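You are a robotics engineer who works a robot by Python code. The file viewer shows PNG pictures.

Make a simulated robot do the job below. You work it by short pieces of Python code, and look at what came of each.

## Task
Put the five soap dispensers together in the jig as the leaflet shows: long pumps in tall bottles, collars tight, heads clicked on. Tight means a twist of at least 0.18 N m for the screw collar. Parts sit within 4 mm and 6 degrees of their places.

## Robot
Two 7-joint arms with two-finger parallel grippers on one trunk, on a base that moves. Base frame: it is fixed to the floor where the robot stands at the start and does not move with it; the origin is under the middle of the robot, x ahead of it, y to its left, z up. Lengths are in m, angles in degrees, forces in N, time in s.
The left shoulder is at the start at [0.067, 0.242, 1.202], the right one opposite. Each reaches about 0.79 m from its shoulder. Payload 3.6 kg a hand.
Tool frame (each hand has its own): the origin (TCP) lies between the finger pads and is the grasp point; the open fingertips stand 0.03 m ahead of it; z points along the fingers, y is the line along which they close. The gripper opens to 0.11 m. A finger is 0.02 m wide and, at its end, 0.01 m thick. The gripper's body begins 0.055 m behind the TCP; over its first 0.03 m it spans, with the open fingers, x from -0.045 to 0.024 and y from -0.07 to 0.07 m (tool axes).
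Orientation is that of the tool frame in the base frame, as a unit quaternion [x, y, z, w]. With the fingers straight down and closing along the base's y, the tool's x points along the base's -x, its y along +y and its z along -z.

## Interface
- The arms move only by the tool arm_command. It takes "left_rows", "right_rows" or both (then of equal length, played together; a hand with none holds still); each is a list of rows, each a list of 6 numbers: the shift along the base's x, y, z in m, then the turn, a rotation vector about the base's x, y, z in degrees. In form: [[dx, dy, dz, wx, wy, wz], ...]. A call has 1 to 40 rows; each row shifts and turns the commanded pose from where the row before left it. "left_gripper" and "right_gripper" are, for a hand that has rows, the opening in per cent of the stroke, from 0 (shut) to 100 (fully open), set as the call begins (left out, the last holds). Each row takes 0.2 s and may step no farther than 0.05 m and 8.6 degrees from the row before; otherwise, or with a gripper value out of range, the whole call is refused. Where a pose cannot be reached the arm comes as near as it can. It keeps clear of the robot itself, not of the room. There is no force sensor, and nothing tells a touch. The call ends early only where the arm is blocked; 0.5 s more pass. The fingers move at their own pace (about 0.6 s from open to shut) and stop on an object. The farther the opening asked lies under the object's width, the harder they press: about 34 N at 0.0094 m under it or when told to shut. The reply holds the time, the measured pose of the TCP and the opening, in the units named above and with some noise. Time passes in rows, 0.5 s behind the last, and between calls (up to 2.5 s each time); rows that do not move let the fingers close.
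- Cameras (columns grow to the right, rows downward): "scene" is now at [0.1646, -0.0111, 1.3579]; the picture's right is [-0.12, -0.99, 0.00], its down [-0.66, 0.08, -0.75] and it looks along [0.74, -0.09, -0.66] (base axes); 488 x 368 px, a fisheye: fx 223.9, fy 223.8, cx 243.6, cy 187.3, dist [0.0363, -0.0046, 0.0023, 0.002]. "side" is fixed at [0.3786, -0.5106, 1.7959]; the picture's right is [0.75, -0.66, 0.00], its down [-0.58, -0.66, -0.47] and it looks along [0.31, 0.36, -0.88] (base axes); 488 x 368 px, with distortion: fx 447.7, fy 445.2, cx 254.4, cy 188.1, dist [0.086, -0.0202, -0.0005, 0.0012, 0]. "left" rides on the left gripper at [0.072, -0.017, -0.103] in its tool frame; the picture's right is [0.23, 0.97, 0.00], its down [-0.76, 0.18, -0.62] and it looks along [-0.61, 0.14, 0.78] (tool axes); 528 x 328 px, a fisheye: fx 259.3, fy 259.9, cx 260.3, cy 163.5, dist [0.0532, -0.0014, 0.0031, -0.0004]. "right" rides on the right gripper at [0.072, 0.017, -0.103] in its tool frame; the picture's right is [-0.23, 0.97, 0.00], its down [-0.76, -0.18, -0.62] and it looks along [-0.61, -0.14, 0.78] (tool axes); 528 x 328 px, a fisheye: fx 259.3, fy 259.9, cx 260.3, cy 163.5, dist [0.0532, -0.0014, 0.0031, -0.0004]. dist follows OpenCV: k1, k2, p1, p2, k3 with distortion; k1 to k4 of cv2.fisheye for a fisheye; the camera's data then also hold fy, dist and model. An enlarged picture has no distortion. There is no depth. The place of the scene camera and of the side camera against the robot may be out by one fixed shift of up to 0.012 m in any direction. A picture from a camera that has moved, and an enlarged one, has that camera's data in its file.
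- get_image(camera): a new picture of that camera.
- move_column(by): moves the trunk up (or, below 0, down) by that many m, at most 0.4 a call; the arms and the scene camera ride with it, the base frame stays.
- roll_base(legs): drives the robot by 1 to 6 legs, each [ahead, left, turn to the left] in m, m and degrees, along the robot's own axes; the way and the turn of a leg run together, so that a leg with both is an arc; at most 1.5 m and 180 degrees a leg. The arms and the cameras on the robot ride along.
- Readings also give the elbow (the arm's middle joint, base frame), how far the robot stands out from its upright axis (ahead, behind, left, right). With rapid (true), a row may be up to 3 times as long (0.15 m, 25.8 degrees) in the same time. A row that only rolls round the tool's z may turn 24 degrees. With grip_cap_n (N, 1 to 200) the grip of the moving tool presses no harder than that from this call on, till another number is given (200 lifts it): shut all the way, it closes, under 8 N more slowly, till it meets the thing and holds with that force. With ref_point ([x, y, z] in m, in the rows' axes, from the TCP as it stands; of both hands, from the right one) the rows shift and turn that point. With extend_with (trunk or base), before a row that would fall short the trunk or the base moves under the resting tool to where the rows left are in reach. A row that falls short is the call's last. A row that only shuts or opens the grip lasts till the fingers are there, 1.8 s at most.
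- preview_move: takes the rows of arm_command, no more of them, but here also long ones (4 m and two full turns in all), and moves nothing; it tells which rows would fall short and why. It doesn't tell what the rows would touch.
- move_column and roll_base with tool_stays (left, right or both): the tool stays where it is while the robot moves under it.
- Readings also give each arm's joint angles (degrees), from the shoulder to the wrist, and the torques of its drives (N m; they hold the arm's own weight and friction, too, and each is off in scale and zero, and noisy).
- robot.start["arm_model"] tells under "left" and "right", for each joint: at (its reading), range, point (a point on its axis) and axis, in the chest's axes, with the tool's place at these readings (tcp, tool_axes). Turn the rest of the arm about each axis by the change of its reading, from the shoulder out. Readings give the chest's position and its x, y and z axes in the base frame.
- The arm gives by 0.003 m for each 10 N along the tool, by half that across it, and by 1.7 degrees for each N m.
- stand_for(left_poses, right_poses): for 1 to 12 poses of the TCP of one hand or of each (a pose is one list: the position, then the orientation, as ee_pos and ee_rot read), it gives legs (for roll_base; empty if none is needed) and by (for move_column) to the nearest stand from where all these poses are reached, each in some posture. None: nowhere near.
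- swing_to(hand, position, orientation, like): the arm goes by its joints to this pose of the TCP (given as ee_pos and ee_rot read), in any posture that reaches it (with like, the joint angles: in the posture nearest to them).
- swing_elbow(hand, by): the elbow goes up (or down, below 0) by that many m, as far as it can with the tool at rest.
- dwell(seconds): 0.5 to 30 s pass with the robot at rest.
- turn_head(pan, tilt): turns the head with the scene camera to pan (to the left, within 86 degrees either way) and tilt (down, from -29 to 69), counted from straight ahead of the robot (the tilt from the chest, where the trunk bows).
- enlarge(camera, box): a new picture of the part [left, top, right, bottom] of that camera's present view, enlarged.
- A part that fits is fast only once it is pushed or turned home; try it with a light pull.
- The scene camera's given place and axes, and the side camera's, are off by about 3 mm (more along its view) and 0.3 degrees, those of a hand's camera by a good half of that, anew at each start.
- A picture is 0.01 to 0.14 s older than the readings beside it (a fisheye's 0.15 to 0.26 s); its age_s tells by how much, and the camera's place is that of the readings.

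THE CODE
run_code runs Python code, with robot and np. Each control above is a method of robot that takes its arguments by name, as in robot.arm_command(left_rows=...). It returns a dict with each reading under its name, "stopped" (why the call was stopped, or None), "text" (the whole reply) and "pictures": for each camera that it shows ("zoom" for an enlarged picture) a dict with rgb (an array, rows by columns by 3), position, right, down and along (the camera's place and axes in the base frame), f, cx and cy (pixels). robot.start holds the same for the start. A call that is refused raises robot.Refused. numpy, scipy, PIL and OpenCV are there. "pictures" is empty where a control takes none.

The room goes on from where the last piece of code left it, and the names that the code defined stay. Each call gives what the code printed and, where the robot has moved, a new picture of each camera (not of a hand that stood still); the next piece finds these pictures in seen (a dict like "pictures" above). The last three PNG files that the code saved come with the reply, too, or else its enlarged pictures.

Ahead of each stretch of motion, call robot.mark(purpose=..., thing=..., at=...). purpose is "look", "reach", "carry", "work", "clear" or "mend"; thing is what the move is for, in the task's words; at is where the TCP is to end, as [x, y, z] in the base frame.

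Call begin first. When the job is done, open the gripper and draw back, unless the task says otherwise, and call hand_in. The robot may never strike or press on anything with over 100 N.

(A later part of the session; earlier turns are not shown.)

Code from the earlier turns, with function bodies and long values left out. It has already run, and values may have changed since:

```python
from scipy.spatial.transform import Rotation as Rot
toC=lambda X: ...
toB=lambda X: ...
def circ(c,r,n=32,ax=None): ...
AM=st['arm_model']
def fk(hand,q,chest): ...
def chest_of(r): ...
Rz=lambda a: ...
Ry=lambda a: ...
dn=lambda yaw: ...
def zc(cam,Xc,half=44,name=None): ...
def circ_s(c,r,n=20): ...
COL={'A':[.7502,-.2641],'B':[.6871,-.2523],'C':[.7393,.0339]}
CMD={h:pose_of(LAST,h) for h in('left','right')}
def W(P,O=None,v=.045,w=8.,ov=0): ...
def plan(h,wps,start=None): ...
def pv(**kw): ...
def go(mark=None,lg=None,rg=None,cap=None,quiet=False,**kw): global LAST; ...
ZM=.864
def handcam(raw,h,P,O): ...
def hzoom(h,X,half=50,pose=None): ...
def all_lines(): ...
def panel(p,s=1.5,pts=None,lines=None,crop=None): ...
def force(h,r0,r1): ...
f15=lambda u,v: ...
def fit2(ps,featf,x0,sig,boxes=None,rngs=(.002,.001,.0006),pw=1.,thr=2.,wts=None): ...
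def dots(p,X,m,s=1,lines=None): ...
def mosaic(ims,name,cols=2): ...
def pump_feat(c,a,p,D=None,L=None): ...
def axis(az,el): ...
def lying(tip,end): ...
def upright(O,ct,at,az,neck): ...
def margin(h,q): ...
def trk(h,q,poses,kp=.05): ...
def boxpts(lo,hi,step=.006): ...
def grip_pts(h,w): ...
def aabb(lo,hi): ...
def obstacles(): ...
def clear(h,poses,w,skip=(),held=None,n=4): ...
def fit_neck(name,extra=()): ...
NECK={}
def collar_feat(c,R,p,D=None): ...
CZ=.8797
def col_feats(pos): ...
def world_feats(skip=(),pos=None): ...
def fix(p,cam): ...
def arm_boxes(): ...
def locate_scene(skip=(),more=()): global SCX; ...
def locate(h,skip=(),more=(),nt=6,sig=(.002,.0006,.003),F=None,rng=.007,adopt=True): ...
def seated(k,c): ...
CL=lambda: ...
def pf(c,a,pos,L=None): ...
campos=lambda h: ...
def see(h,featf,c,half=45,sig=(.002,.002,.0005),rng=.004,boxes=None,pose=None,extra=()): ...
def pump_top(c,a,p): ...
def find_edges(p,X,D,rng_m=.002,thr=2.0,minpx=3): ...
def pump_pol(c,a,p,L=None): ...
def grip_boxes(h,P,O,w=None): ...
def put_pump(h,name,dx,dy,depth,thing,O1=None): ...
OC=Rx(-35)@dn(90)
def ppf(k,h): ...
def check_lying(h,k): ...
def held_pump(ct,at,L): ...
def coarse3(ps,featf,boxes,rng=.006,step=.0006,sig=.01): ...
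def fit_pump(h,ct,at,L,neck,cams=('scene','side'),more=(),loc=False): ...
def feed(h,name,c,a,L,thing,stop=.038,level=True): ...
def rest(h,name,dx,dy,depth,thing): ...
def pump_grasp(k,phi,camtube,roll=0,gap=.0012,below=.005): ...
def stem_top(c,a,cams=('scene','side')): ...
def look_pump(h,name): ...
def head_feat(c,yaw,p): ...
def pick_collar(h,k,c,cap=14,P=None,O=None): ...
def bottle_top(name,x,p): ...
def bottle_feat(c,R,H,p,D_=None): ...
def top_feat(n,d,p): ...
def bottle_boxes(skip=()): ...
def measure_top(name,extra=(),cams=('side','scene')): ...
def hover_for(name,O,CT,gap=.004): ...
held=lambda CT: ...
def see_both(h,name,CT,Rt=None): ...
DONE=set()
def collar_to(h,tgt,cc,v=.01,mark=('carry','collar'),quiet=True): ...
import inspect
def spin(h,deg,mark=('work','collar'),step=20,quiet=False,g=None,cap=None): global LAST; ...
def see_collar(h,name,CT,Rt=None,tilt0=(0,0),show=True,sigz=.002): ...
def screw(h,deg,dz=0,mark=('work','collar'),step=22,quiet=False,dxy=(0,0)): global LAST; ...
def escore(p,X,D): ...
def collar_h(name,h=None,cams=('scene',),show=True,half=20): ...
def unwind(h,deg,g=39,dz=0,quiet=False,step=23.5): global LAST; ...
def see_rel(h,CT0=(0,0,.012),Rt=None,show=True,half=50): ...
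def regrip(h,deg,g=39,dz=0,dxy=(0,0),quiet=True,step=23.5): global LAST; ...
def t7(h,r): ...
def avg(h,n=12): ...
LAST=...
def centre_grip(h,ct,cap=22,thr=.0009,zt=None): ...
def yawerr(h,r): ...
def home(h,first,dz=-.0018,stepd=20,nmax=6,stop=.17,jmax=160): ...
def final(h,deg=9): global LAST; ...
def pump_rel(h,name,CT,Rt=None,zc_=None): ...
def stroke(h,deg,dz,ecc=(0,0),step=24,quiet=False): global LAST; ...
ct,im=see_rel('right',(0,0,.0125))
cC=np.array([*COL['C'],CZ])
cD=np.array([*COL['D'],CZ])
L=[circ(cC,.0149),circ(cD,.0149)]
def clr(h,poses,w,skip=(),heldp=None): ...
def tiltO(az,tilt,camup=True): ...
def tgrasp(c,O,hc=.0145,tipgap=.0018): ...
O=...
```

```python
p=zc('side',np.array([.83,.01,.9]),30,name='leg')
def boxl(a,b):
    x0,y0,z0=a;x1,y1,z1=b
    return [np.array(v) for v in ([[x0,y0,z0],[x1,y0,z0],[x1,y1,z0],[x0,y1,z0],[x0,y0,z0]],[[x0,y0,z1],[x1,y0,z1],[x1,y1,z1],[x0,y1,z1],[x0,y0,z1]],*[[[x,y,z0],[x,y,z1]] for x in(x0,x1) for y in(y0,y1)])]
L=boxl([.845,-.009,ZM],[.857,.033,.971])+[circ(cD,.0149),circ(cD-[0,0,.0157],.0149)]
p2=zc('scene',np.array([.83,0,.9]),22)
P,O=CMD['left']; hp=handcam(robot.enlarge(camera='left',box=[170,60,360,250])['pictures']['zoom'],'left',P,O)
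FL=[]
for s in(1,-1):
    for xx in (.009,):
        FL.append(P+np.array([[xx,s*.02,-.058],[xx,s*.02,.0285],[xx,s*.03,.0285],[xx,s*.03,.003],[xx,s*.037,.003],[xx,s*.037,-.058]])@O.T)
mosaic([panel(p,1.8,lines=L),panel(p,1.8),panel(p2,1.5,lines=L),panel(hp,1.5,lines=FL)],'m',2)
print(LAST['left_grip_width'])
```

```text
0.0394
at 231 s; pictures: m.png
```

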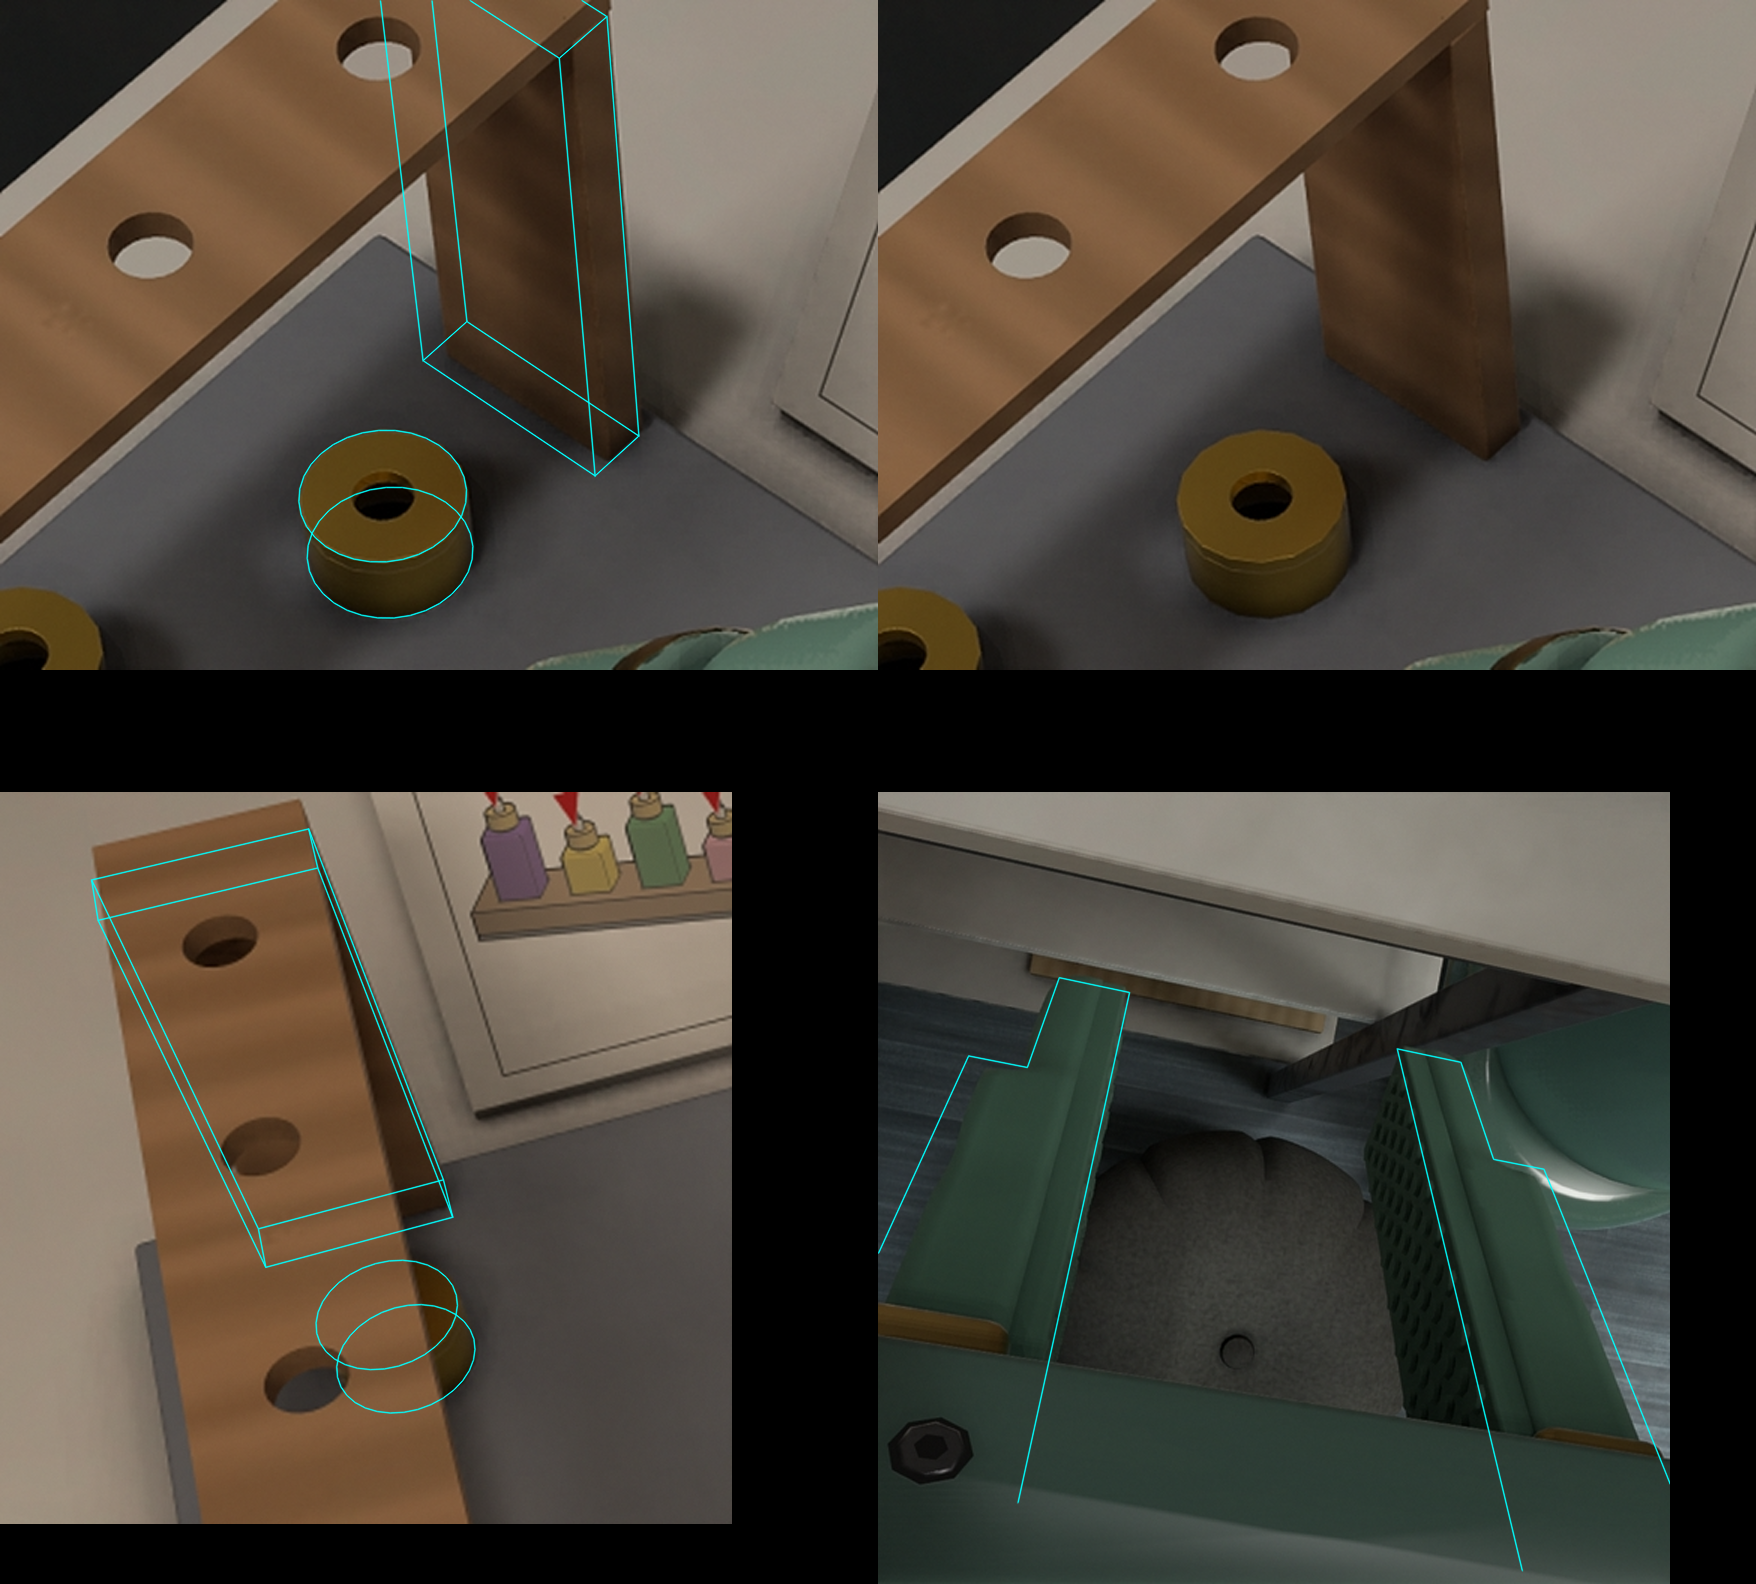

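```python
exec(inspect.getsource(obstacles).replace("'leg2':aabb([.845,","'leg2':aabb([.848,"))
print(AM['right']['range'])
CH=chest_of(LAST)
for tl in (28,30,32,34,36,38,40):
    O=tiltO(-90,tl); Pg=tgrasp(cD,O); print('D',tl,clr('right',[(Pg,O)],38,skip=('colD','leg2')),clr('right',[(Pg,O)],38,skip=('colD','racktop')),np.round(Pg,4))
for tl in (20,22,24,26,28):
    O=tiltO(90,tl); Pg=tgrasp(cC,O); print('C',tl,clr('left',[(Pg,O)],40,skip=('colC',)),np.round(Pg,4))
qR=LAST['right_joint angles']; qL=LAST['left_joint angles']
def onneck(nm,O,Pg,c,Og,hh=.010):
    ct=(c-Pg)@Og; return NECK[nm]+[0,0,hh]-O@ct
O=tiltO(-90,35); Pg=tgrasp(cD,O); out=trk('right',qR,[(np.array([.7,-.2,1.05]),dn(-200)),(np.array([.8,-.07,.97]),O),(Pg,O)]); print(out); qD=out[0][-1]
for nm in ('yellow','purple'):
    for az in (-180,-150,-120,-90,-60,-30,0):
        O2=tiltO(az,35); P2=onneck(nm,O2,Pg,cD,O)
        print('right',nm,az,'%.0f %s'%(lambda a:(a[0]*1000,a[1]))(clr('right',[(P2,O2)],38,skip=(nm,nm+'_neck',nm+'_top'))),trk('right',qD,[(Pg+[0,-.06,.1],O),(P2+[0,0,.04],O2),(P2,O2)])[0][-1:],trk('right',qD,[(Pg+[0,-.06,.1],O),(P2+[0,0,.04],O2),(P2,O2)])[1:4])
O=tiltO(90,26); Pg=tgrasp(cC,O); out=trk('left',qL,[(Pg+[0,.05,.1],O),(Pg,O)]); print(out); qC=out[0][-1]
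for nm in ('yellow','purple'):
    for az in (180,150,120,90,60,30,0):
        O2=tiltO(az,26); P2=onneck(nm,O2,Pg,cC,O); t_=trk('left',qC,[(Pg+[0,.06,.15],O),(P2+[0,0,.04],O2),(P2,O2)])
        print('left',nm,az,'%.0f %s'%(lambda a:(a[0]*1000,a[1]))(clr('left',[(P2,O2)],38,skip=(nm,nm+'_neck',nm+'_top'))),t_[0][-1],t_[1:4])
```

```text
[[-66.0, 170.0], [-23.0, 147.0], [-147.0, 147.0], [2.0, 144.0], [-164.0, 164.0], [-164.0, 164.0], [-172.0, 172.0]]
D 28 (np.float64(0.0025917632584878288), 'house-racktop') (np.float64(-0.0023068330004675786), 'rail-leg2') [ 0.8083 -0.0011  0.8952]
D 30 (np.float64(0.0059971132585086365), 'house-racktop') (np.float64(-3.8785126353607646e-05), 'rail-leg2') [ 0.8083 -0.0017  0.895 ]
D 32 (np.float64(0.009375725923187216), 'house-racktop') (np.float64(0.0026994522873820294), 'rail-leg2') [ 0.8083 -0.0024  0.8947]
D 34 (np.float64(0.012721875469149987), 'house-racktop') (np.float64(0.0037068330004675354), 'finger-leg2') [ 0.8083 -0.003   0.8945]
D 36 (np.float64(0.016029763284055813), 'house-racktop') (np.float64(0.0037068330004675354), 'finger-leg2') [ 0.8083 -0.0036  0.8941]
D 38 (np.float64(0.019312718578138176), 'house-racktop') (np.float64(0.0037068330004675354), 'finger-leg2') [ 0.8083 -0.0042  0.8938]
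D 40 (np.float64(0.01940577047047437), 'finger-mat') (np.float64(0.0037068330004675354), 'finger-leg2') [ 0.8083 -0.0047  0.8934]
C 20 (np.float64(0.005808013982125708), 'house-racktop') [0.741  0.0395 0.8957]
C 22 (np.float64(0.009264037555462672), 'house-racktop') [0.741  0.0401 0.8956]
C 24 (np.float64(0.01271576096860028), 'house-racktop') [0.741  0.0408 0.8955]
C 26 (np.float64(0.0161576257089858), 'house-racktop') [0.741  0.0414 0.8954]
C 28 (np.float64(0.019584044626555126), 'house-racktop') [0.741  0.0421 0.8952]
([[107, 42, -95, 110, -118, 108, 52], [88, 28, -89, 80, -92, 69, -65], [80, 14, -90, 65, -94, 62, -67]], 14, np.float64(0.0), 62, 0)
right yellow -180 18 finger-green [[115, 40, -129, 144, -164, 98, 92]] (0, np.float64(0.069), 61)
right yellow -150 13 finger-green [[84, 67, -96, 144, -162, 79, 40]] (0, np.float64(0.076), 61)
right yellow -120 3 rail-green_top [[83, 74, -92, 142, -127, 58, -4]] (0, np.float64(0.0), 58)
right yellow -90 -2 bump-green_top [[84, 70, -89, 129, -98, 64, -55]] (13, np.float64(0.0), 64)
right yellow -60 3 rail-green_top [[88, 60, -91, 116, -89, 83, -95]] (26, np.float64(0.0), 64)
right yellow -30 14 finger-green [[94, 48, -98, 106, -91, 100, -128]] (37, np.float64(0.0), 64)
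right yellow 0 18 finger-green [[101, 37, -107, 101, -96, 112, -157]] (14, np.float64(0.0), 64)
right purple -180 41 finger-yellow_top [[113, 23, -113, 144, -160, 107, 92]] (0, np.float64(0.017), 61)
right purple -150 35 finger-yellow_top [[98, 45, -102, 144, -162, 91, 54]] (0, np.float64(0.046), 62)
right purple -120 43 finger-yellow_top [[90, 56, -92, 143, -135, 67, 14]] (0, np.float64(0.0), 63)
right purple -90 48 bump-yellow_top [[89, 56, -89, 131, -104, 65, -37]] (12, np.float64(0.0), 64)
right purple -60 43 finger-yellow_top [[91, 48, -89, 117, -90, 80, -81]] (26, np.float64(0.0), 64)
right purple -30 35 finger-yellow_top [[96, 37, -95, 105, -88, 98, -117]] (39, np.float64(0.0), 64)
right purple 0 42 tip-yellow_top [[102, 25, -103, 96, -91, 112, -150]] (21, np.float64(0.0), 64)
([[88, 42, -85, 101, -106, 81, -57], [79, 33, -89, 94, -112, 70, -52]], 41, np.float64(0.0), 70, 0)
left yellow 180 19 finger-green [106, -23, -105, 90, -136, 99, 87] (0, np.float64(0.0), 72)
left yellow 150 17 finger-purple [103, -13, -103, 100, -140, 87, 65] (10, np.float64(0.0), 72)
left yellow 120 11 bump-purple_top [97, -5, -99, 103, -135, 76, 33] (18, np.float64(0.0), 72)
left yellow 90 4 bump-purple_top [92, -1, -94, 97, -120, 72, -9] (22, np.float64(0.0), 72)
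left yellow 60 10 bump-purple_top [91, -3, -92, 86, -104, 78, -56] (20, np.float64(0.0), 72)
left yellow 30 16 rail-purple_top [93, -11, -95, 69, -95, 91, -100] (12, np.float64(0.0), 72)
left yellow 0 19 finger-green [97, -23, -101, 50, -93, 108, -144] (0, np.float64(0.0), 72)
left purple 180 42 tip-yellow_top [111, -9, -103, 109, -137, 101, 90] (14, np.float64(0.0), 72)
left purple 150 39 tip-yellow_top [105, 1, -100, 117, -141, 92, 64] (22, np.float64(0.0), 72)
left purple 120 46 tip-yellow_top [99, 10, -96, 118, -135, 81, 31] (25, np.float64(0.0), 72)
left purple 90 59 tip-yellow_top [93, 13, -91, 112, -120, 76, -11] (31, np.float64(0.0), 72)
left purple 60 47 tip-yellow_top [93, 11, -90, 101, -104, 80, -55] (34, np.float64(0.0), 72)
left purple 30 39 tip-yellow_top [96, 4, -93, 87, -95, 92, -97] (27, np.float64(0.0), 72)
left purple 0 42 tip-yellow_top [101, -6, -99, 74, -92, 106, -136] (17, np.float64(0.0), 72)
at 231 s; pictures: none, as the robot has not moved
```

```python
OD=tiltO(-90,36); PD=tgrasp(cD,OD)+[-.001,0,0]; preD=PD+[0,-.042,.010]
P,O=CMD['right']; print(P,np.degrees(np.arctan2(-O[1,0],-O[0,0])))
wp=[W([P[0],P[1],1.048],dn(-255),v=.02),W([.72,-.19,1.04],tiltO(-172,10),ov=2),W([.80,-.075,.95],tiltO(-98,32),ov=3),W(preD,OD,ov=2,v=.03)]
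rows,poses=plan('right',wp); print(len(rows)); clear('right',poses[1:],39,n=8)
clear('right',[(preD,OD),(PD+[0,-.02,.002],OD),(PD,OD)],38,n=8)
print(trk('right',qR,poses[1::4]+[poses[-1]]))
pv(right=wp+[W(PD)])
```

```text
[ 0.6139 -0.2685  1.0026] 75.0
49
clear: tip-green_neck 5 mm @0, tip-green_top 6 mm @12, tip-green 7 mm @0, tip-mat 10 mm @48, finger-green_top 13 mm @0, tip-colD 15 mm @48, tip-leg2 15 mm @48, finger-green_neck 19 mm @0
clear: tip-mat -0 mm @2, tip-colD 4 mm @0, finger-leg2 5 mm @1, finger-colD 8 mm @2, rail-leg2 8 mm @2, tip-leg2 11 mm @0, house-racktop 16 mm @2, house-leg2 16 mm @2
([[78, 61, -70, 132, -137, 122, 130], [86, 61, -74, 132, -132, 121, 116], [96, 60, -81, 130, -127, 119, 99], [101, 56, -88, 127, -126, 114, 87], [105, 52, -93, 124, -124, 109, 74], [107, 48, -96, 120, -123, 104, 60], [108, 45, -98, 117, -122, 100, 46], [107, 42, -99, 112, -121, 90, 27], [102, 40, -98, 109, -119, 80, 14], [98, 38, -97, 103, -114, 71, -2], [93, 34, -96, 95, -107, 65, -23], [88, 29, -93, 83, -97, 63, -50], [82, 22, -91, 70, -90, 62, -69], [81, 22, -91, 70, -90, 62, -69]], 12, np.float64(0.0), 62, 0)
Traceback (most recent call last):
  File "code147", line 7, in <module>
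    pv(right=wp+[W(PD)])
    ~~^^^^^^^^^^^^^^^^^^
  File "code22", line 47, in pv
    r=robot.preview_move(**{h+'_rows':plan(h,w)[0] for h,w in kw.items()}); print(r['text']); return r
Refused: the rows must be a list of 1 to 40 entries
at 231 s; pictures: none, as the robot has not moved
```

```python
from scipy.interpolate import PchipInterpolator, CubicSpline
def plan2(h,pts,v=.04,w=8.3,start=None,ramp=2.):
    """one smooth curve through pts [(P,O)], with an even pace"""
    ps=[start or CMD[h]]
    for P,O in pts: ps.append((np.array(P,float),ps[-1][1] if O is None else O))
    q=[Rot.from_matrix(o).as_quat() for _,o in ps]
    for i in range(1,len(q)):
        if q[i]@q[i-1]<0: q[i]=-q[i]
    cost=lambda a,b:max(np.linalg.norm(b[0]-a[0])/v,np.degrees(np.linalg.norm(Rot.from_matrix(b[1]@a[1].T).as_rotvec()))/w)
    u=np.r_[0,np.cumsum([cost(a,b)+1e-6 for a,b in zip(ps[:-1],ps[1:])])]
    fp=PchipInterpolator(u,np.array([p for p,_ in ps])); fq=CubicSpline(u,np.array(q),bc_type='natural') if len(ps)>2 else PchipInterpolator(u,np.array(q))
    U=np.linspace(0,u[-1],600); Pp=fp(U); Rr=Rot.from_quat(fq(U))
    ds=np.maximum(np.linalg.norm(np.diff(Pp,axis=0),axis=1)/v,np.degrees((Rr[1:]*Rr[:-1].inv()).magnitude())/w); S=np.r_[0,np.cumsum(ds)]
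    n=1
    while True:
        k=np.arange(n)+.5; pr=np.minimum(1,np.minimum(k,n-k)/ramp)
        if pr.sum()>=S[-1]: break
        n+=1
    s=np.r_[0,np.cumsum(pr)]/pr.sum()*S[-1]; uu=np.interp(s,S,U)
    poses=[(fp(x),Rot.from_quat(fq(x)).as_matrix()) for x in uu]; poses[0]=ps[0]; poses[-1]=ps[-1]
    rows=[[float(x) for x in np.r_[toB(b[0]-a[0]),toB(Rot.from_matrix(b[1]@a[1].T).as_rotvec(degrees=True))]] for a,b in zip(poses[:-1],poses[1:])]
    return rows,poses
_plan=plan
class Path:
    def __init__(s,pts,**k): s.pts=pts; s.k=k
    def __len__(s): return len(s.pts)
def plan(h,wps,start=None):
    return plan2(h,wps.pts,start=start,**wps.k) if isinstance(wps,Path) else _plan(h,wps,start)
pa=Path([([P[0],P[1],1.046],dn(-258)),([.72,-.19,1.04],tiltO(-172,10)),([.80,-.08,.955],tiltO(-104,30)),(preD,OD)])
rows,poses=plan('right',pa); R_=np.array(rows); print(len(rows),np.linalg.norm(R_[:,:3],axis=1).max(),np.linalg.norm(R_[:,3:],axis=1).max()); clear('right',poses[1:],39,n=8)
pv(right=pa)
```

```text
27 0.028356173320405076 7.995597701549746
clear: tip-green_top 5 mm @8, tip-green_neck 5 mm @0, tip-green 9 mm @0, tip-mat 10 mm @26, finger-green_top 13 mm @0, tip-colD 15 mm @26, tip-leg2 15 mm @26, finger-green_neck 21 mm @0
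every row is in reach
at 231 s; pictures: scene, side
```

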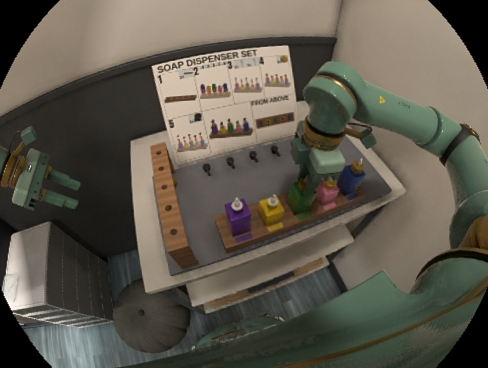

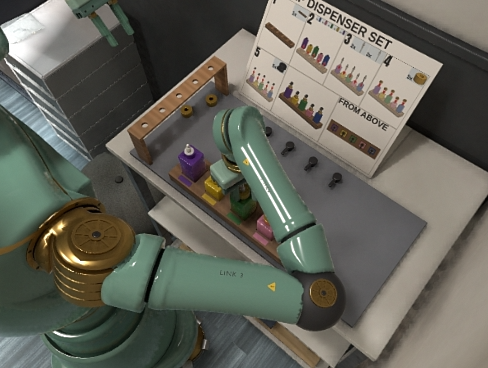

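```python
for q in ([81,22,-91,70,-90,62,-69],[80,14,-90,65,-94,62,-67],qR):
    p_,o_,ax,pts=fk('right',q,CH); print(np.round(pts[[0,3,5]],3).tolist(),np.round(p_,3))
print(toC(LAST['right_elbow']))
pa=Path([([P[0],P[1],1.052],dn(-258)),([.72,-.19,1.045],tiltO(-172,10)),([.80,-.08,.955],tiltO(-104,30)),(preD,OD)])
rows,poses=plan('right',pa); print(len(rows)); clear('right',poses[1:],39,n=4)
```

```text
[[0.316, -0.195, 1.204], [0.602, -0.355, 1.118], [0.808, -0.163, 1.053]] [ 0.809 -0.051  0.9  ]
[[0.316, -0.195, 1.204], [0.61, -0.313, 1.111], [0.807, -0.109, 1.05]] [0.807 0.001 0.895]
[[0.316, -0.195, 1.204], [0.48, -0.522, 1.144], [0.612, -0.269, 1.192]] [ 0.612 -0.269  1.002]
[ 0.4817 -0.5221  1.1441]
27
clear: tip-green_neck 5 mm @0, tip-green 10 mm @0, tip-mat 10 mm @26, tip-green_top 11 mm @8
at 231 s; pictures: none, as the robot has not moved
```

```python
go(('clear','collar'),rg=39,right=[],quiet=True)
pa=Path([([P[0],P[1],1.052],dn(-258)),([.72,-.19,1.045],tiltO(-172,10)),([.795,-.09,.97],tiltO(-108,28)),(preD+[0,-.012,.02],OD)])
rows,poses=plan('right',pa); m=clear('right',poses[1:],39,n=4); assert m>.003
go(('reach','collar'),right=pa)
dx,im=see('right',lambda x,p:collar_feat(cD+x,np.eye(3),p),cD,half=45,sig=(.003,.003,.001),rng=.006,boxes=grip_boxes('right',*CMD['right'])+[obstacles()['racktop']])
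mosaic([im,panel(zc('scene',cD+[0,-.04,.03],40),1),panel(zc('side',cD+[0,-.03,.02],40),1),panel(zc('scene',NECK['green'],30),1)],'m',2)
```

```text
clear: tip-green_neck 5 mm @0, tip-green 10 mm @0, tip-green_top 11 mm @8, finger-green_top 13 mm @0
rows 27 t 237.1 chest z 1.2064
right P [ 0.8056 -0.0589  0.9244] dP mm [-1.7 -1.4  0.3] dR [-0.3 -0.3 -0.1] grip 0.0386 
   q [76.7, 24.1, -79.5, 74.5, -102.4, 71.5, -69.0] tau [18.39, -1.29, 6.69, 1.66, 0.4, -0.16, -0.09] elbow [ 0.595 -0.367  1.105]
seen shift mm [-0.3 -0.7 -0.1] [(38, 0.6)]
at 237 s; pictures: scene, right, side, m.png
```

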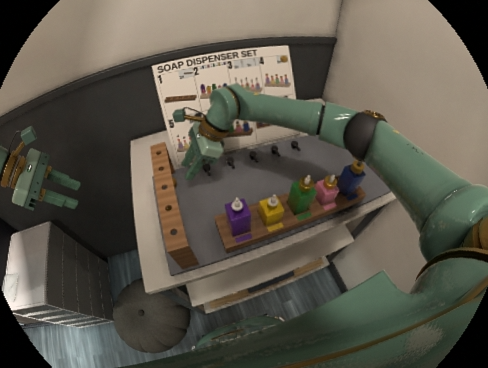

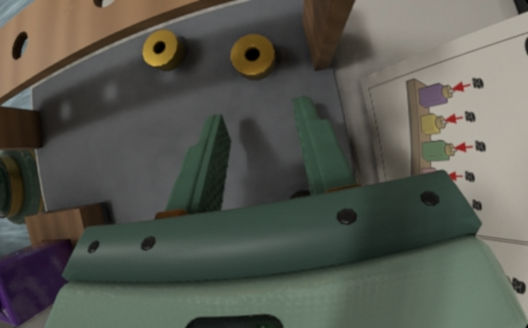

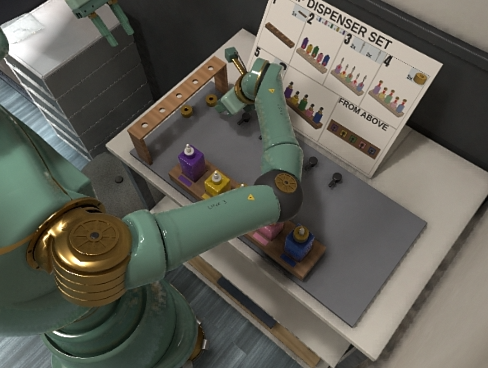

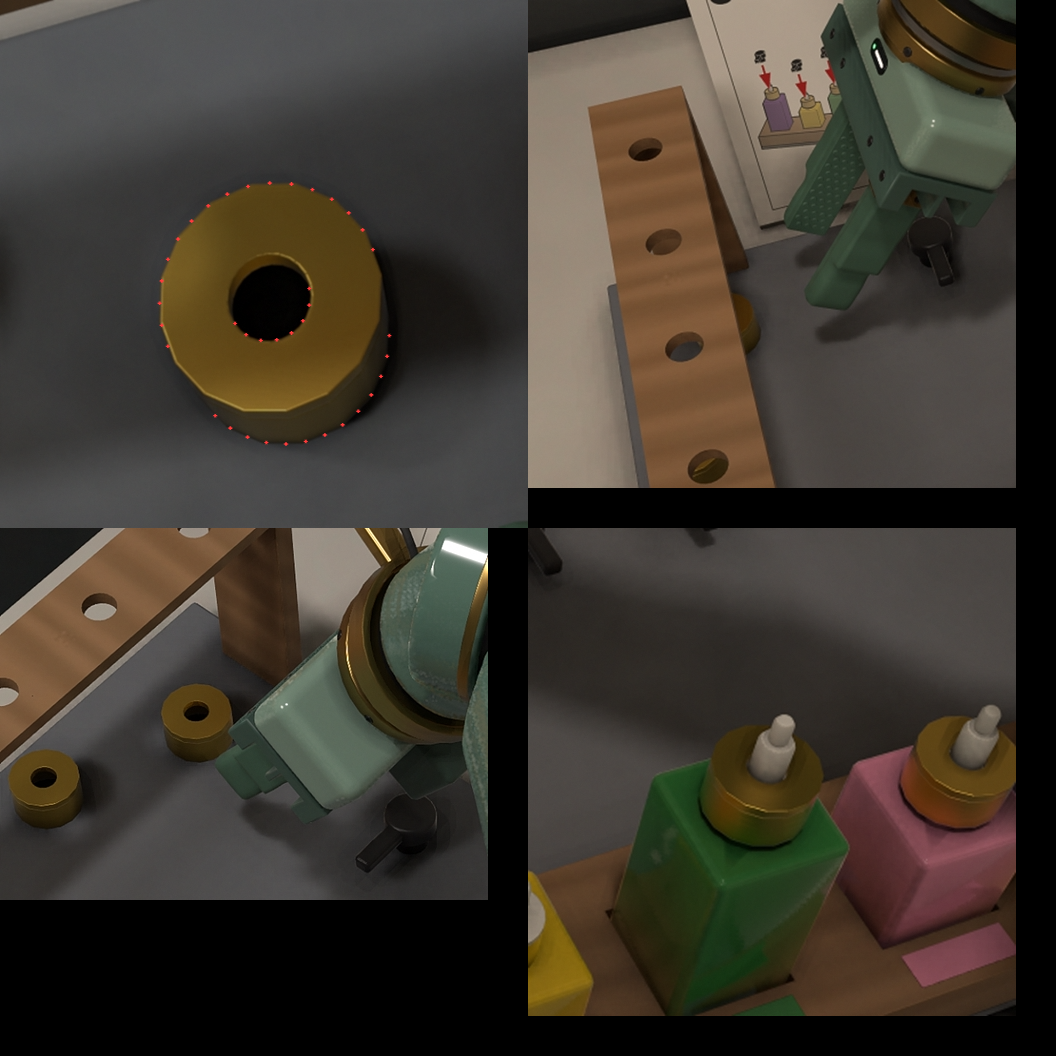

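```python
PD=PD+dx*[1,1,0]
r0=LAST
go(('reach','collar'),right=Path([(PD+[0,-.036,.008],None),(PD+[0,-.022,.003],None)],v=.018)); print(force('right',r0,LAST))
bxr=grip_boxes('right',*CMD['right'])+[obstacles()['racktop']]
dx,im=see('right',lambda x,p:collar_feat(cD+x,np.eye(3),p),cD,half=45,sig=(.003,.003,.002),rng=.004,boxes=bxr)
hp=handcam(robot.enlarge(camera='right',box=[190,10,400,220])['pictures']['zoom'],'right',*CMD['right'])
mosaic([im,panel(hp,1,lines=boxl([.848+dx[0],-.009+dx[1],ZM],[.857,.033,.971])),panel(zc('scene',cD+[0,-.03,.01],25),1),panel(zc('side',cD+[0,-.02,.02],40),1)],'m',2)
```

```text
rows 5 t 238.4 chest z 1.2064
right P [ 0.806 -0.028  0.896] dP mm [-1.  -1.8 -1.1] dR [-0.3 -0.2 -0. ] grip 0.0386 
   q [74.6, 18.5, -80.4, 69.0, -103.4, 68.5, -68.5] tau [17.33, -1.54, 6.54, 2.6, 0.25, -0.29, -0.01] elbow [ 0.598 -0.336  1.09 ]
[-0.8 -1.6  2.1]
seen shift mm [ 0.2  1.3 -0.4] [(38, 0.63)]
at 238 s; pictures: scene, right, side, m.png
```

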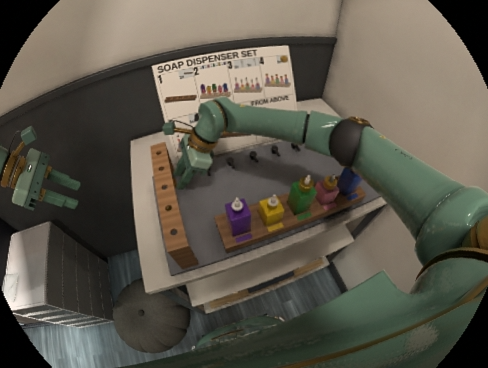

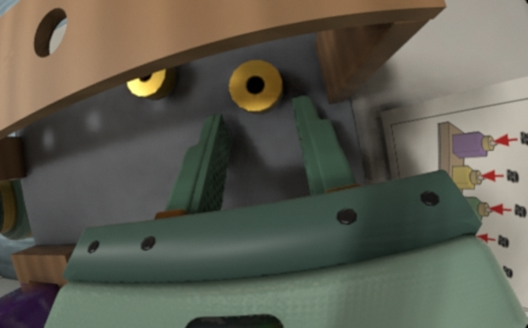

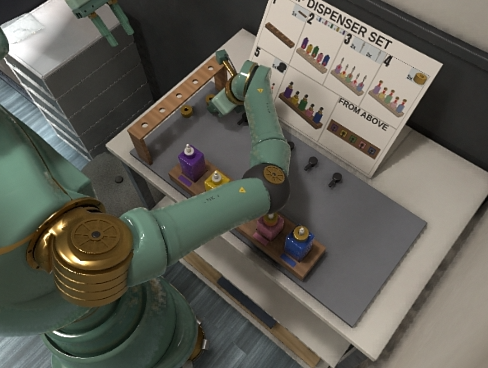

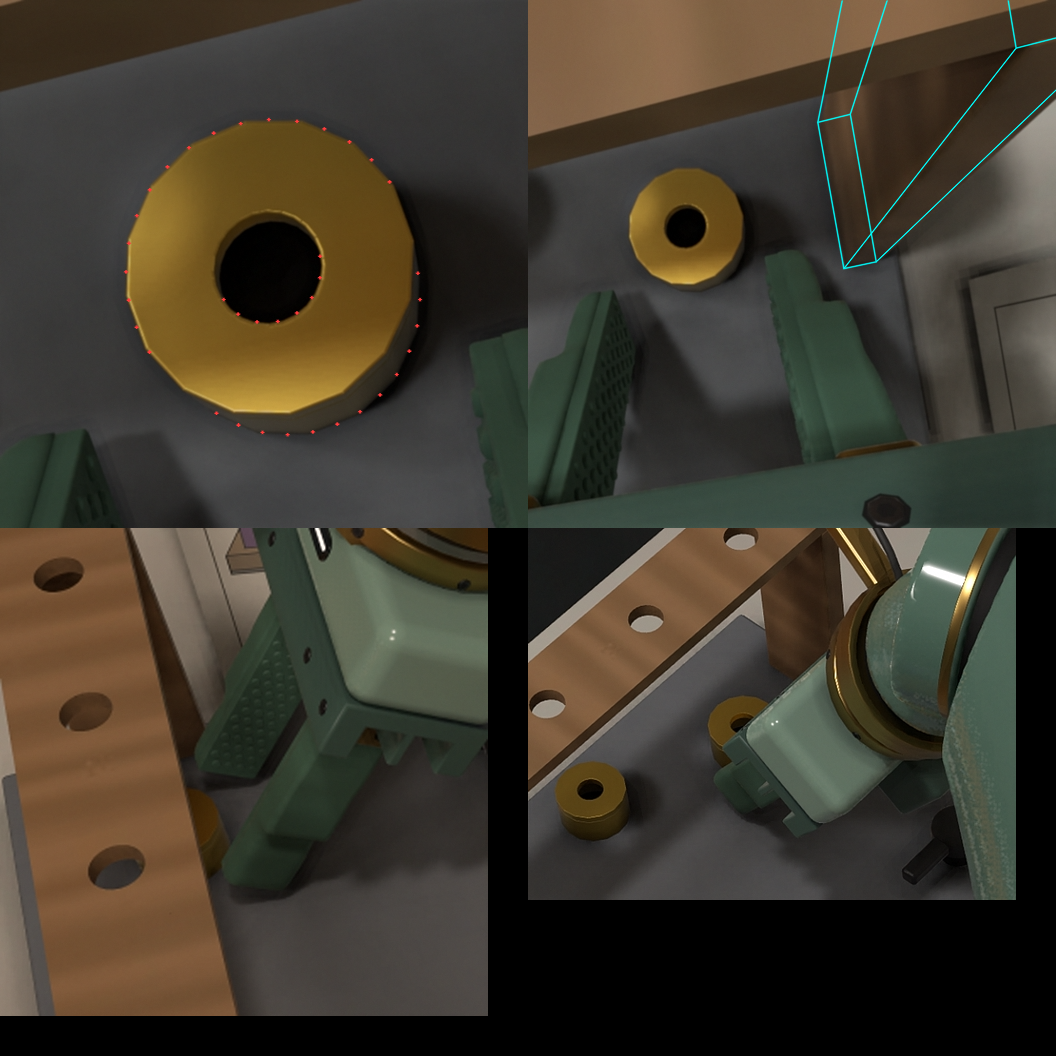

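```python
PD=tgrasp(cD+dx,OD)+[-.001,0.0005,.0005]
r0=LAST
r=go(('reach','collar'),right=[W(PD,v=.012)]); f=force('right',r0,r); print(f)
assert np.linalg.norm(f)<8
r=go(rg=0,cap=22,right=[],quiet=True); print(r['right_grip_width'])
mosaic([panel(zc('scene',cD+[0,-.02,.01],25),1),panel(zc('side',cD+[0,-.02,.02],40),1)],'m',2)
```

```text
rows 4 t 239.5 chest z 1.2064
right P [ 0.8073 -0.0028  0.8941] dP mm [-0.2 -1.  -0.5] dR [-0.3 -0.2  0.1] grip 0.0386 
   q [74.7, 14.6, -80.8, 66.3, -104.1, 67.7, -67.1] tau [18.59, -1.49, 6.37, 2.6, 0.3, -0.23, 0.01] elbow [ 0.6   -0.316  1.088]
[ 0.4  1.  -1.5]
0.0292
at 240 s; pictures: scene, right, side, m.png
```

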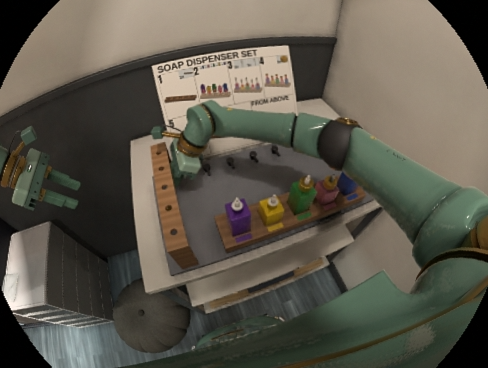

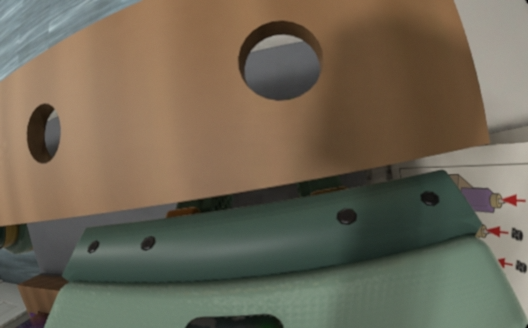

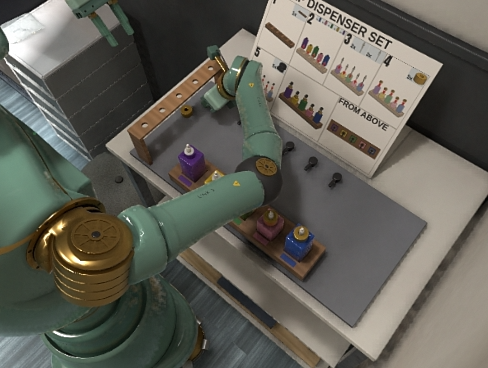

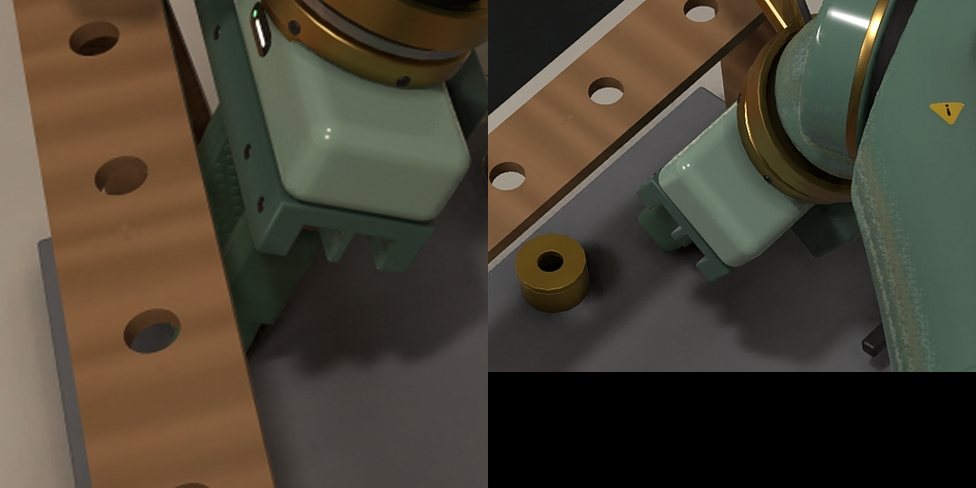

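```python
COL.pop('D'); CT=(cD+dx*[1,1,0]+[-.001,0,0]-PD)@OD; RtD=OD.T.copy(); print(CT)
def held_t(CT,Rt): return np.concatenate([CT+circ([0,0,-z],.015,16)@Rt.T for z in(0,.016)])
O2=tiltO(-25,36); H_=hover_for('yellow',O2,CT,gap=.005)
pa=Path([(PD+[0,-.03,.012],None),([.785,-.085,.98],tiltO(-80,36)),([.68,-.17,1.045],tiltO(-45,36)),(H_+[0,0,.025],O2),(H_,O2)],v=.035)
rows,poses=plan('right',pa); print(len(rows)); m=clear('right',poses[1:],30,held=held_t(CT,RtD),skip=('mat',),n=8)
ax_err=max(np.degrees(np.arccos((O@RtD)[2,2].clip(-1,1))) for P,O in poses); print('max tilt of collar',ax_err)
clear('right',[(H_,O2),(H_-[0,0,.036],O2)],40,n=8)
print(trk('right',LAST['right_joint angles'],poses[2::3]+[poses[-1]]))
pv(right=pa)
```

```text
[0.     0.     0.0185]
14
clear: held-yellow_top 8 mm @13, finger-leg2 9 mm @0, tip-yellow_top 9 mm @13, rail-leg2 14 mm @0, tip-leg2 15 mm @0, rail-racktop 20 mm @0, house-racktop 22 mm @0, house-leg2 22 mm @0
max tilt of collar 1.7075472925031877e-06
clear: tip-yellow_neck 5 mm @1, tip-yellow 10 mm @1, finger-green 12 mm @1, tip-yellow_top 13 mm @0, finger-yellow_top 13 mm @1, finger-green_neck 17 mm @1, rail-green_top 18 mm @1, tip-green 19 mm @1
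([[76, 19, -80, 70, -102, 69, -69], [84, 30, -81, 80, -96, 82, -82], [91, 40, -83, 91, -91, 98, -103], [96, 46, -89, 101, -91, 110, -126], [95, 47, -93, 106, -93, 111, -134], [95, 47, -93, 106, -93, 111, -134]], 38, np.float64(0.0), 69, 0)
every row is in reach
at 240 s; pictures: scene, side
```

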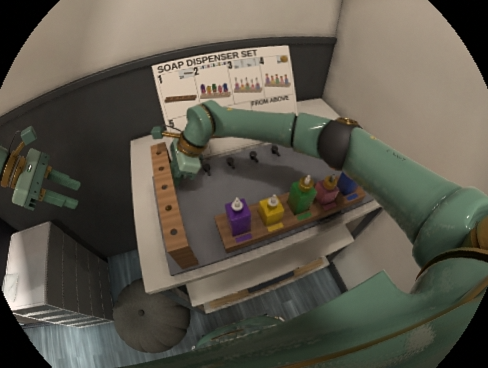

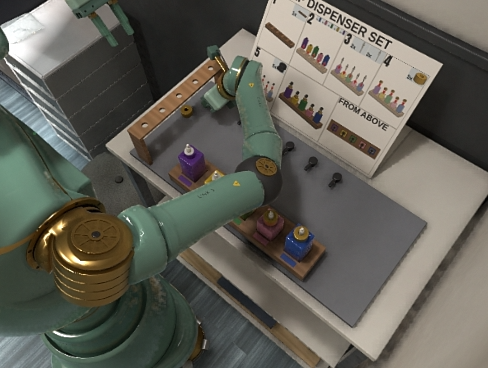

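```python
go(('carry','collar'),right=pa)
CT,cc=see_both('right','yellow',CT,Rt=RtD)
```

```text
rows 14 t 243.7 chest z 1.2064
right P [ 0.6202 -0.2019  1.0141] dP mm [-1.7 -2.3 -1.9] dR [0.3 0.  0.2] grip 0.0291 
   q [92.8, 47.9, -90.6, 106.5, -94.7, 111.5, -134.0] tau [14.16, -0.72, 6.53, 0.32, 0.51, 0.31, -0.01] elbow [ 0.542 -0.481  1.187]
Traceback (most recent call last):
  File "code91", line 23, in bottle_top
    X,D,m=top_feat(n,np.array([x[3],x[4],0]),p)
          ~~~~~~~~^^^^^^^^^^^^^^^^^^^^^^^^^^^^^
  File "code93", line 9, in top_feat
    X,D,m=pump_top(n+d,np.array([0,0,-1.]),p); Xs.append(X);Ds.append(D);ms.append(m)
          ~~~~~~~~^^^^^^^^^^^^^^^^^^^^^^^^^^^
  File "code59", line 10, in pump_top
    X,D,m=pump_feat(c,a,p); return X,D,m&((X-c)@a<.0005)
          ~~~~~~~~~^^^^^^^
  File "code45", line 5, in pump_feat
    D=D or PD; L=L or D['L']; o=toC(p['position']); a=a/np.linalg.norm(a); n=np.cross(a,c-o); n/=np.linalg.norm(n); w=np.cross(a,n)
                      ~^^^^^
IndexError: only integers, slices (`:`), ellipsis (`...`), numpy.newaxis (`None`) and integer or boolean arrays are valid indices
at 244 s; pictures: scene, right, side
```

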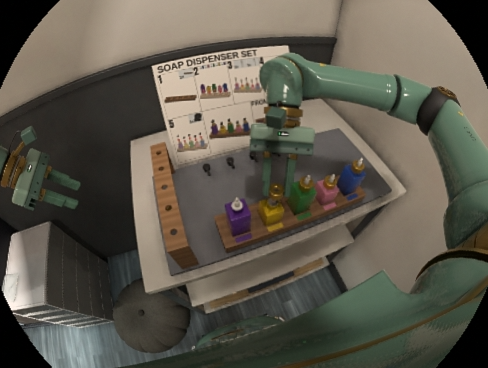

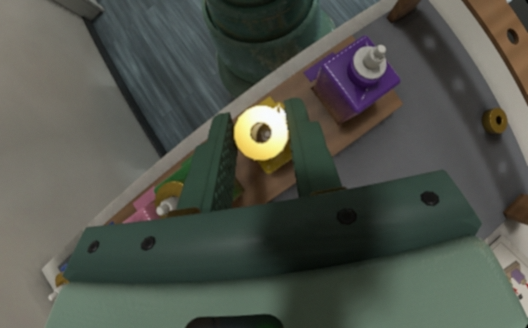

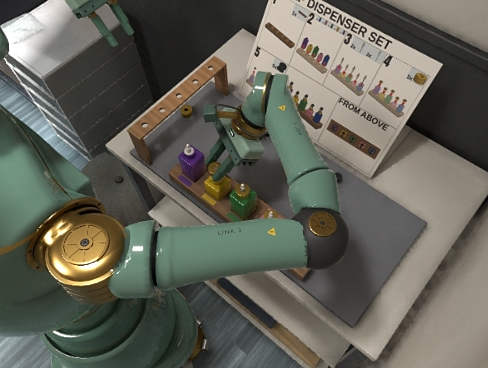

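```python
PD=dict(rs=.003,ru=.005,rf=.011,rl=.007,rt=.0025,s0=-.026,s1=-.017,sf=-.002,s2=.024,s3=.033,L=.101)
PD.update(rs=.0028,ru=.005,rf=.0105,rl=.00625,rt=.002,s0=-.0248,s2=.023,s3=.032,L=.102)
# which other global names do my helpers rely on?
import types
used=set()
for k,v in list(globals().items()):
    if isinstance(v,types.FunctionType):
        st_=[v.__code__]
        while st_:
            co=st_.pop(); used|=set(co.co_names); st_+=[c for c in co.co_consts if isinstance(c,types.CodeType)]
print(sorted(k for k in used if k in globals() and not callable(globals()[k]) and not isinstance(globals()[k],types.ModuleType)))
CT,cc=see_both('right','yellow',CT,Rt=RtD)
```

```text
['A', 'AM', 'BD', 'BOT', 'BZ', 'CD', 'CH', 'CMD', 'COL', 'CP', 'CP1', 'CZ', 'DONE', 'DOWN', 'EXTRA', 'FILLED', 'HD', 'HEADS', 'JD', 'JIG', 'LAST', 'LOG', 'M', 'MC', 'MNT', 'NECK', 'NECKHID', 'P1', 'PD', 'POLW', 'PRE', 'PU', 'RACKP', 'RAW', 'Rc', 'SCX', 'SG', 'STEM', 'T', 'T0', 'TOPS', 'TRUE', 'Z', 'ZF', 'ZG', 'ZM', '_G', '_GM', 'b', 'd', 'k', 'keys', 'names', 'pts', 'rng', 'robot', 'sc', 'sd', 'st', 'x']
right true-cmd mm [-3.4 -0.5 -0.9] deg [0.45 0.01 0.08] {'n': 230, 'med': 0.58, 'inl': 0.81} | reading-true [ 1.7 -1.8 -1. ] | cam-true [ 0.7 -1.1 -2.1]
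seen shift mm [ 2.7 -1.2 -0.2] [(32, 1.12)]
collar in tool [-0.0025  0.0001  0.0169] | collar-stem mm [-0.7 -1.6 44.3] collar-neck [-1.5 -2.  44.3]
at 244 s; pictures: m.png
```

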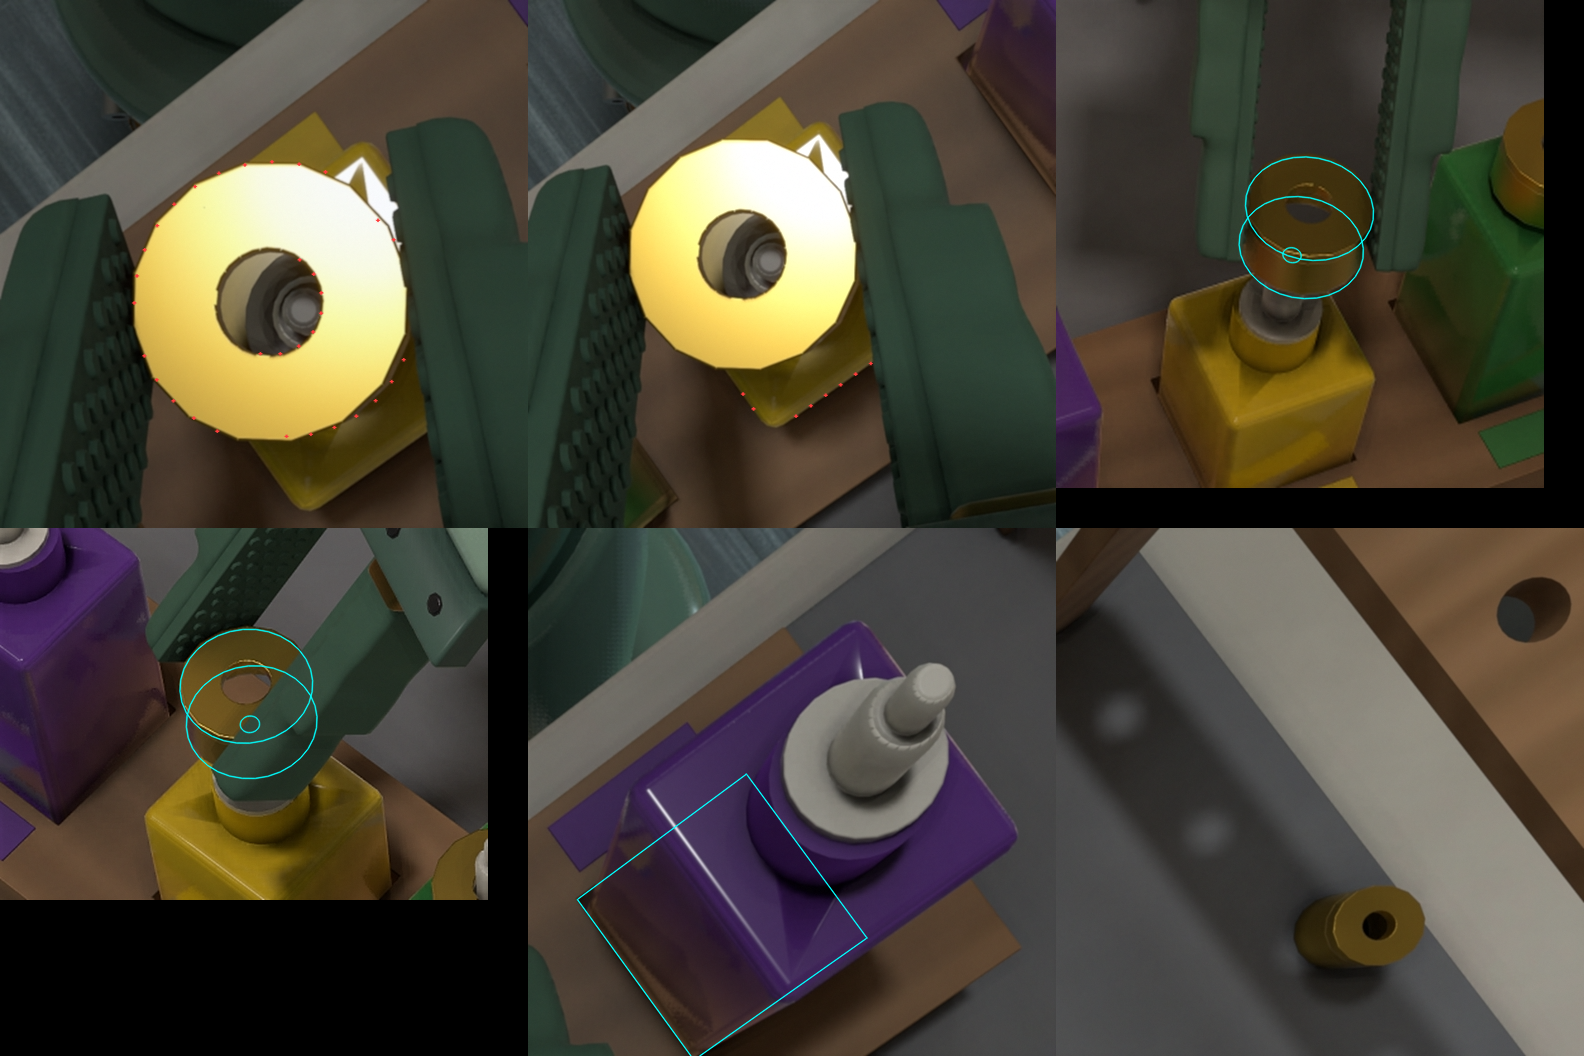

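```python
def thru(h,name,CT,Rt,zc_):
    """top view: the hole and the stem in one enlarged picture"""
    P,O=CMD[h]; cc=P+O@CT; p=handcam(hzoom(h,cc,32),h,P,O)
    def best(ff,rng,step):
        g=np.arange(-rng,rng+1e-9,step); b=None
        for a in g:
            for c_ in g:
                X,D=ff([a,c_]); s=escore(p,X,D).mean()+1e-3*0
                if b is None or s>b[0]: b=(s,np.array([a,c_]))
        return b
    fo=lambda x:circ_s(cc+[x[0],x[1],0],.0148,48)
    X,D=fo([0,0]); xo,_=fit2([p],lambda x,p:(*circ_s(cc+[x[0],x[1],0],.0055+x[2],32),np.ones(32,bool)),[0,0,0],[.001,.001,.0002],rngs=(.0008,.0004))
    hc=cc+[xo[0],xo[1],0]; top=hc+[0,0,.0245-zc_]
    fs=lambda x:circ_s(top+[x[0],x[1],-.0005],.0027,24)
    s,xs=best(fs,.003,.0002)
    xs2,inf=fit2([p],lambda x,p:(*fs(x),np.ones(24,bool)),xs,[.0005,.0005],rngs=(.0004,.0003))
    print('pump-collar mm',np.round(xs2*1000,1),inf,'hole shift',np.round(xo*1000,1))
    X=np.r_[circ_s(hc,.0055+xo[2],32)[0],fs(xs2)[0]]
    return xs2,dots(p,X,np.ones(len(X),bool))
x,im=thru('right','yellow',CT,RtD,.0445); mosaic([im],'m')
```

```text
pump-collar mm [1.1 0.3] [(23, 1.33)] hole shift [-0.1 -0.1  0.3]
at 244 s; pictures: m.png
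```

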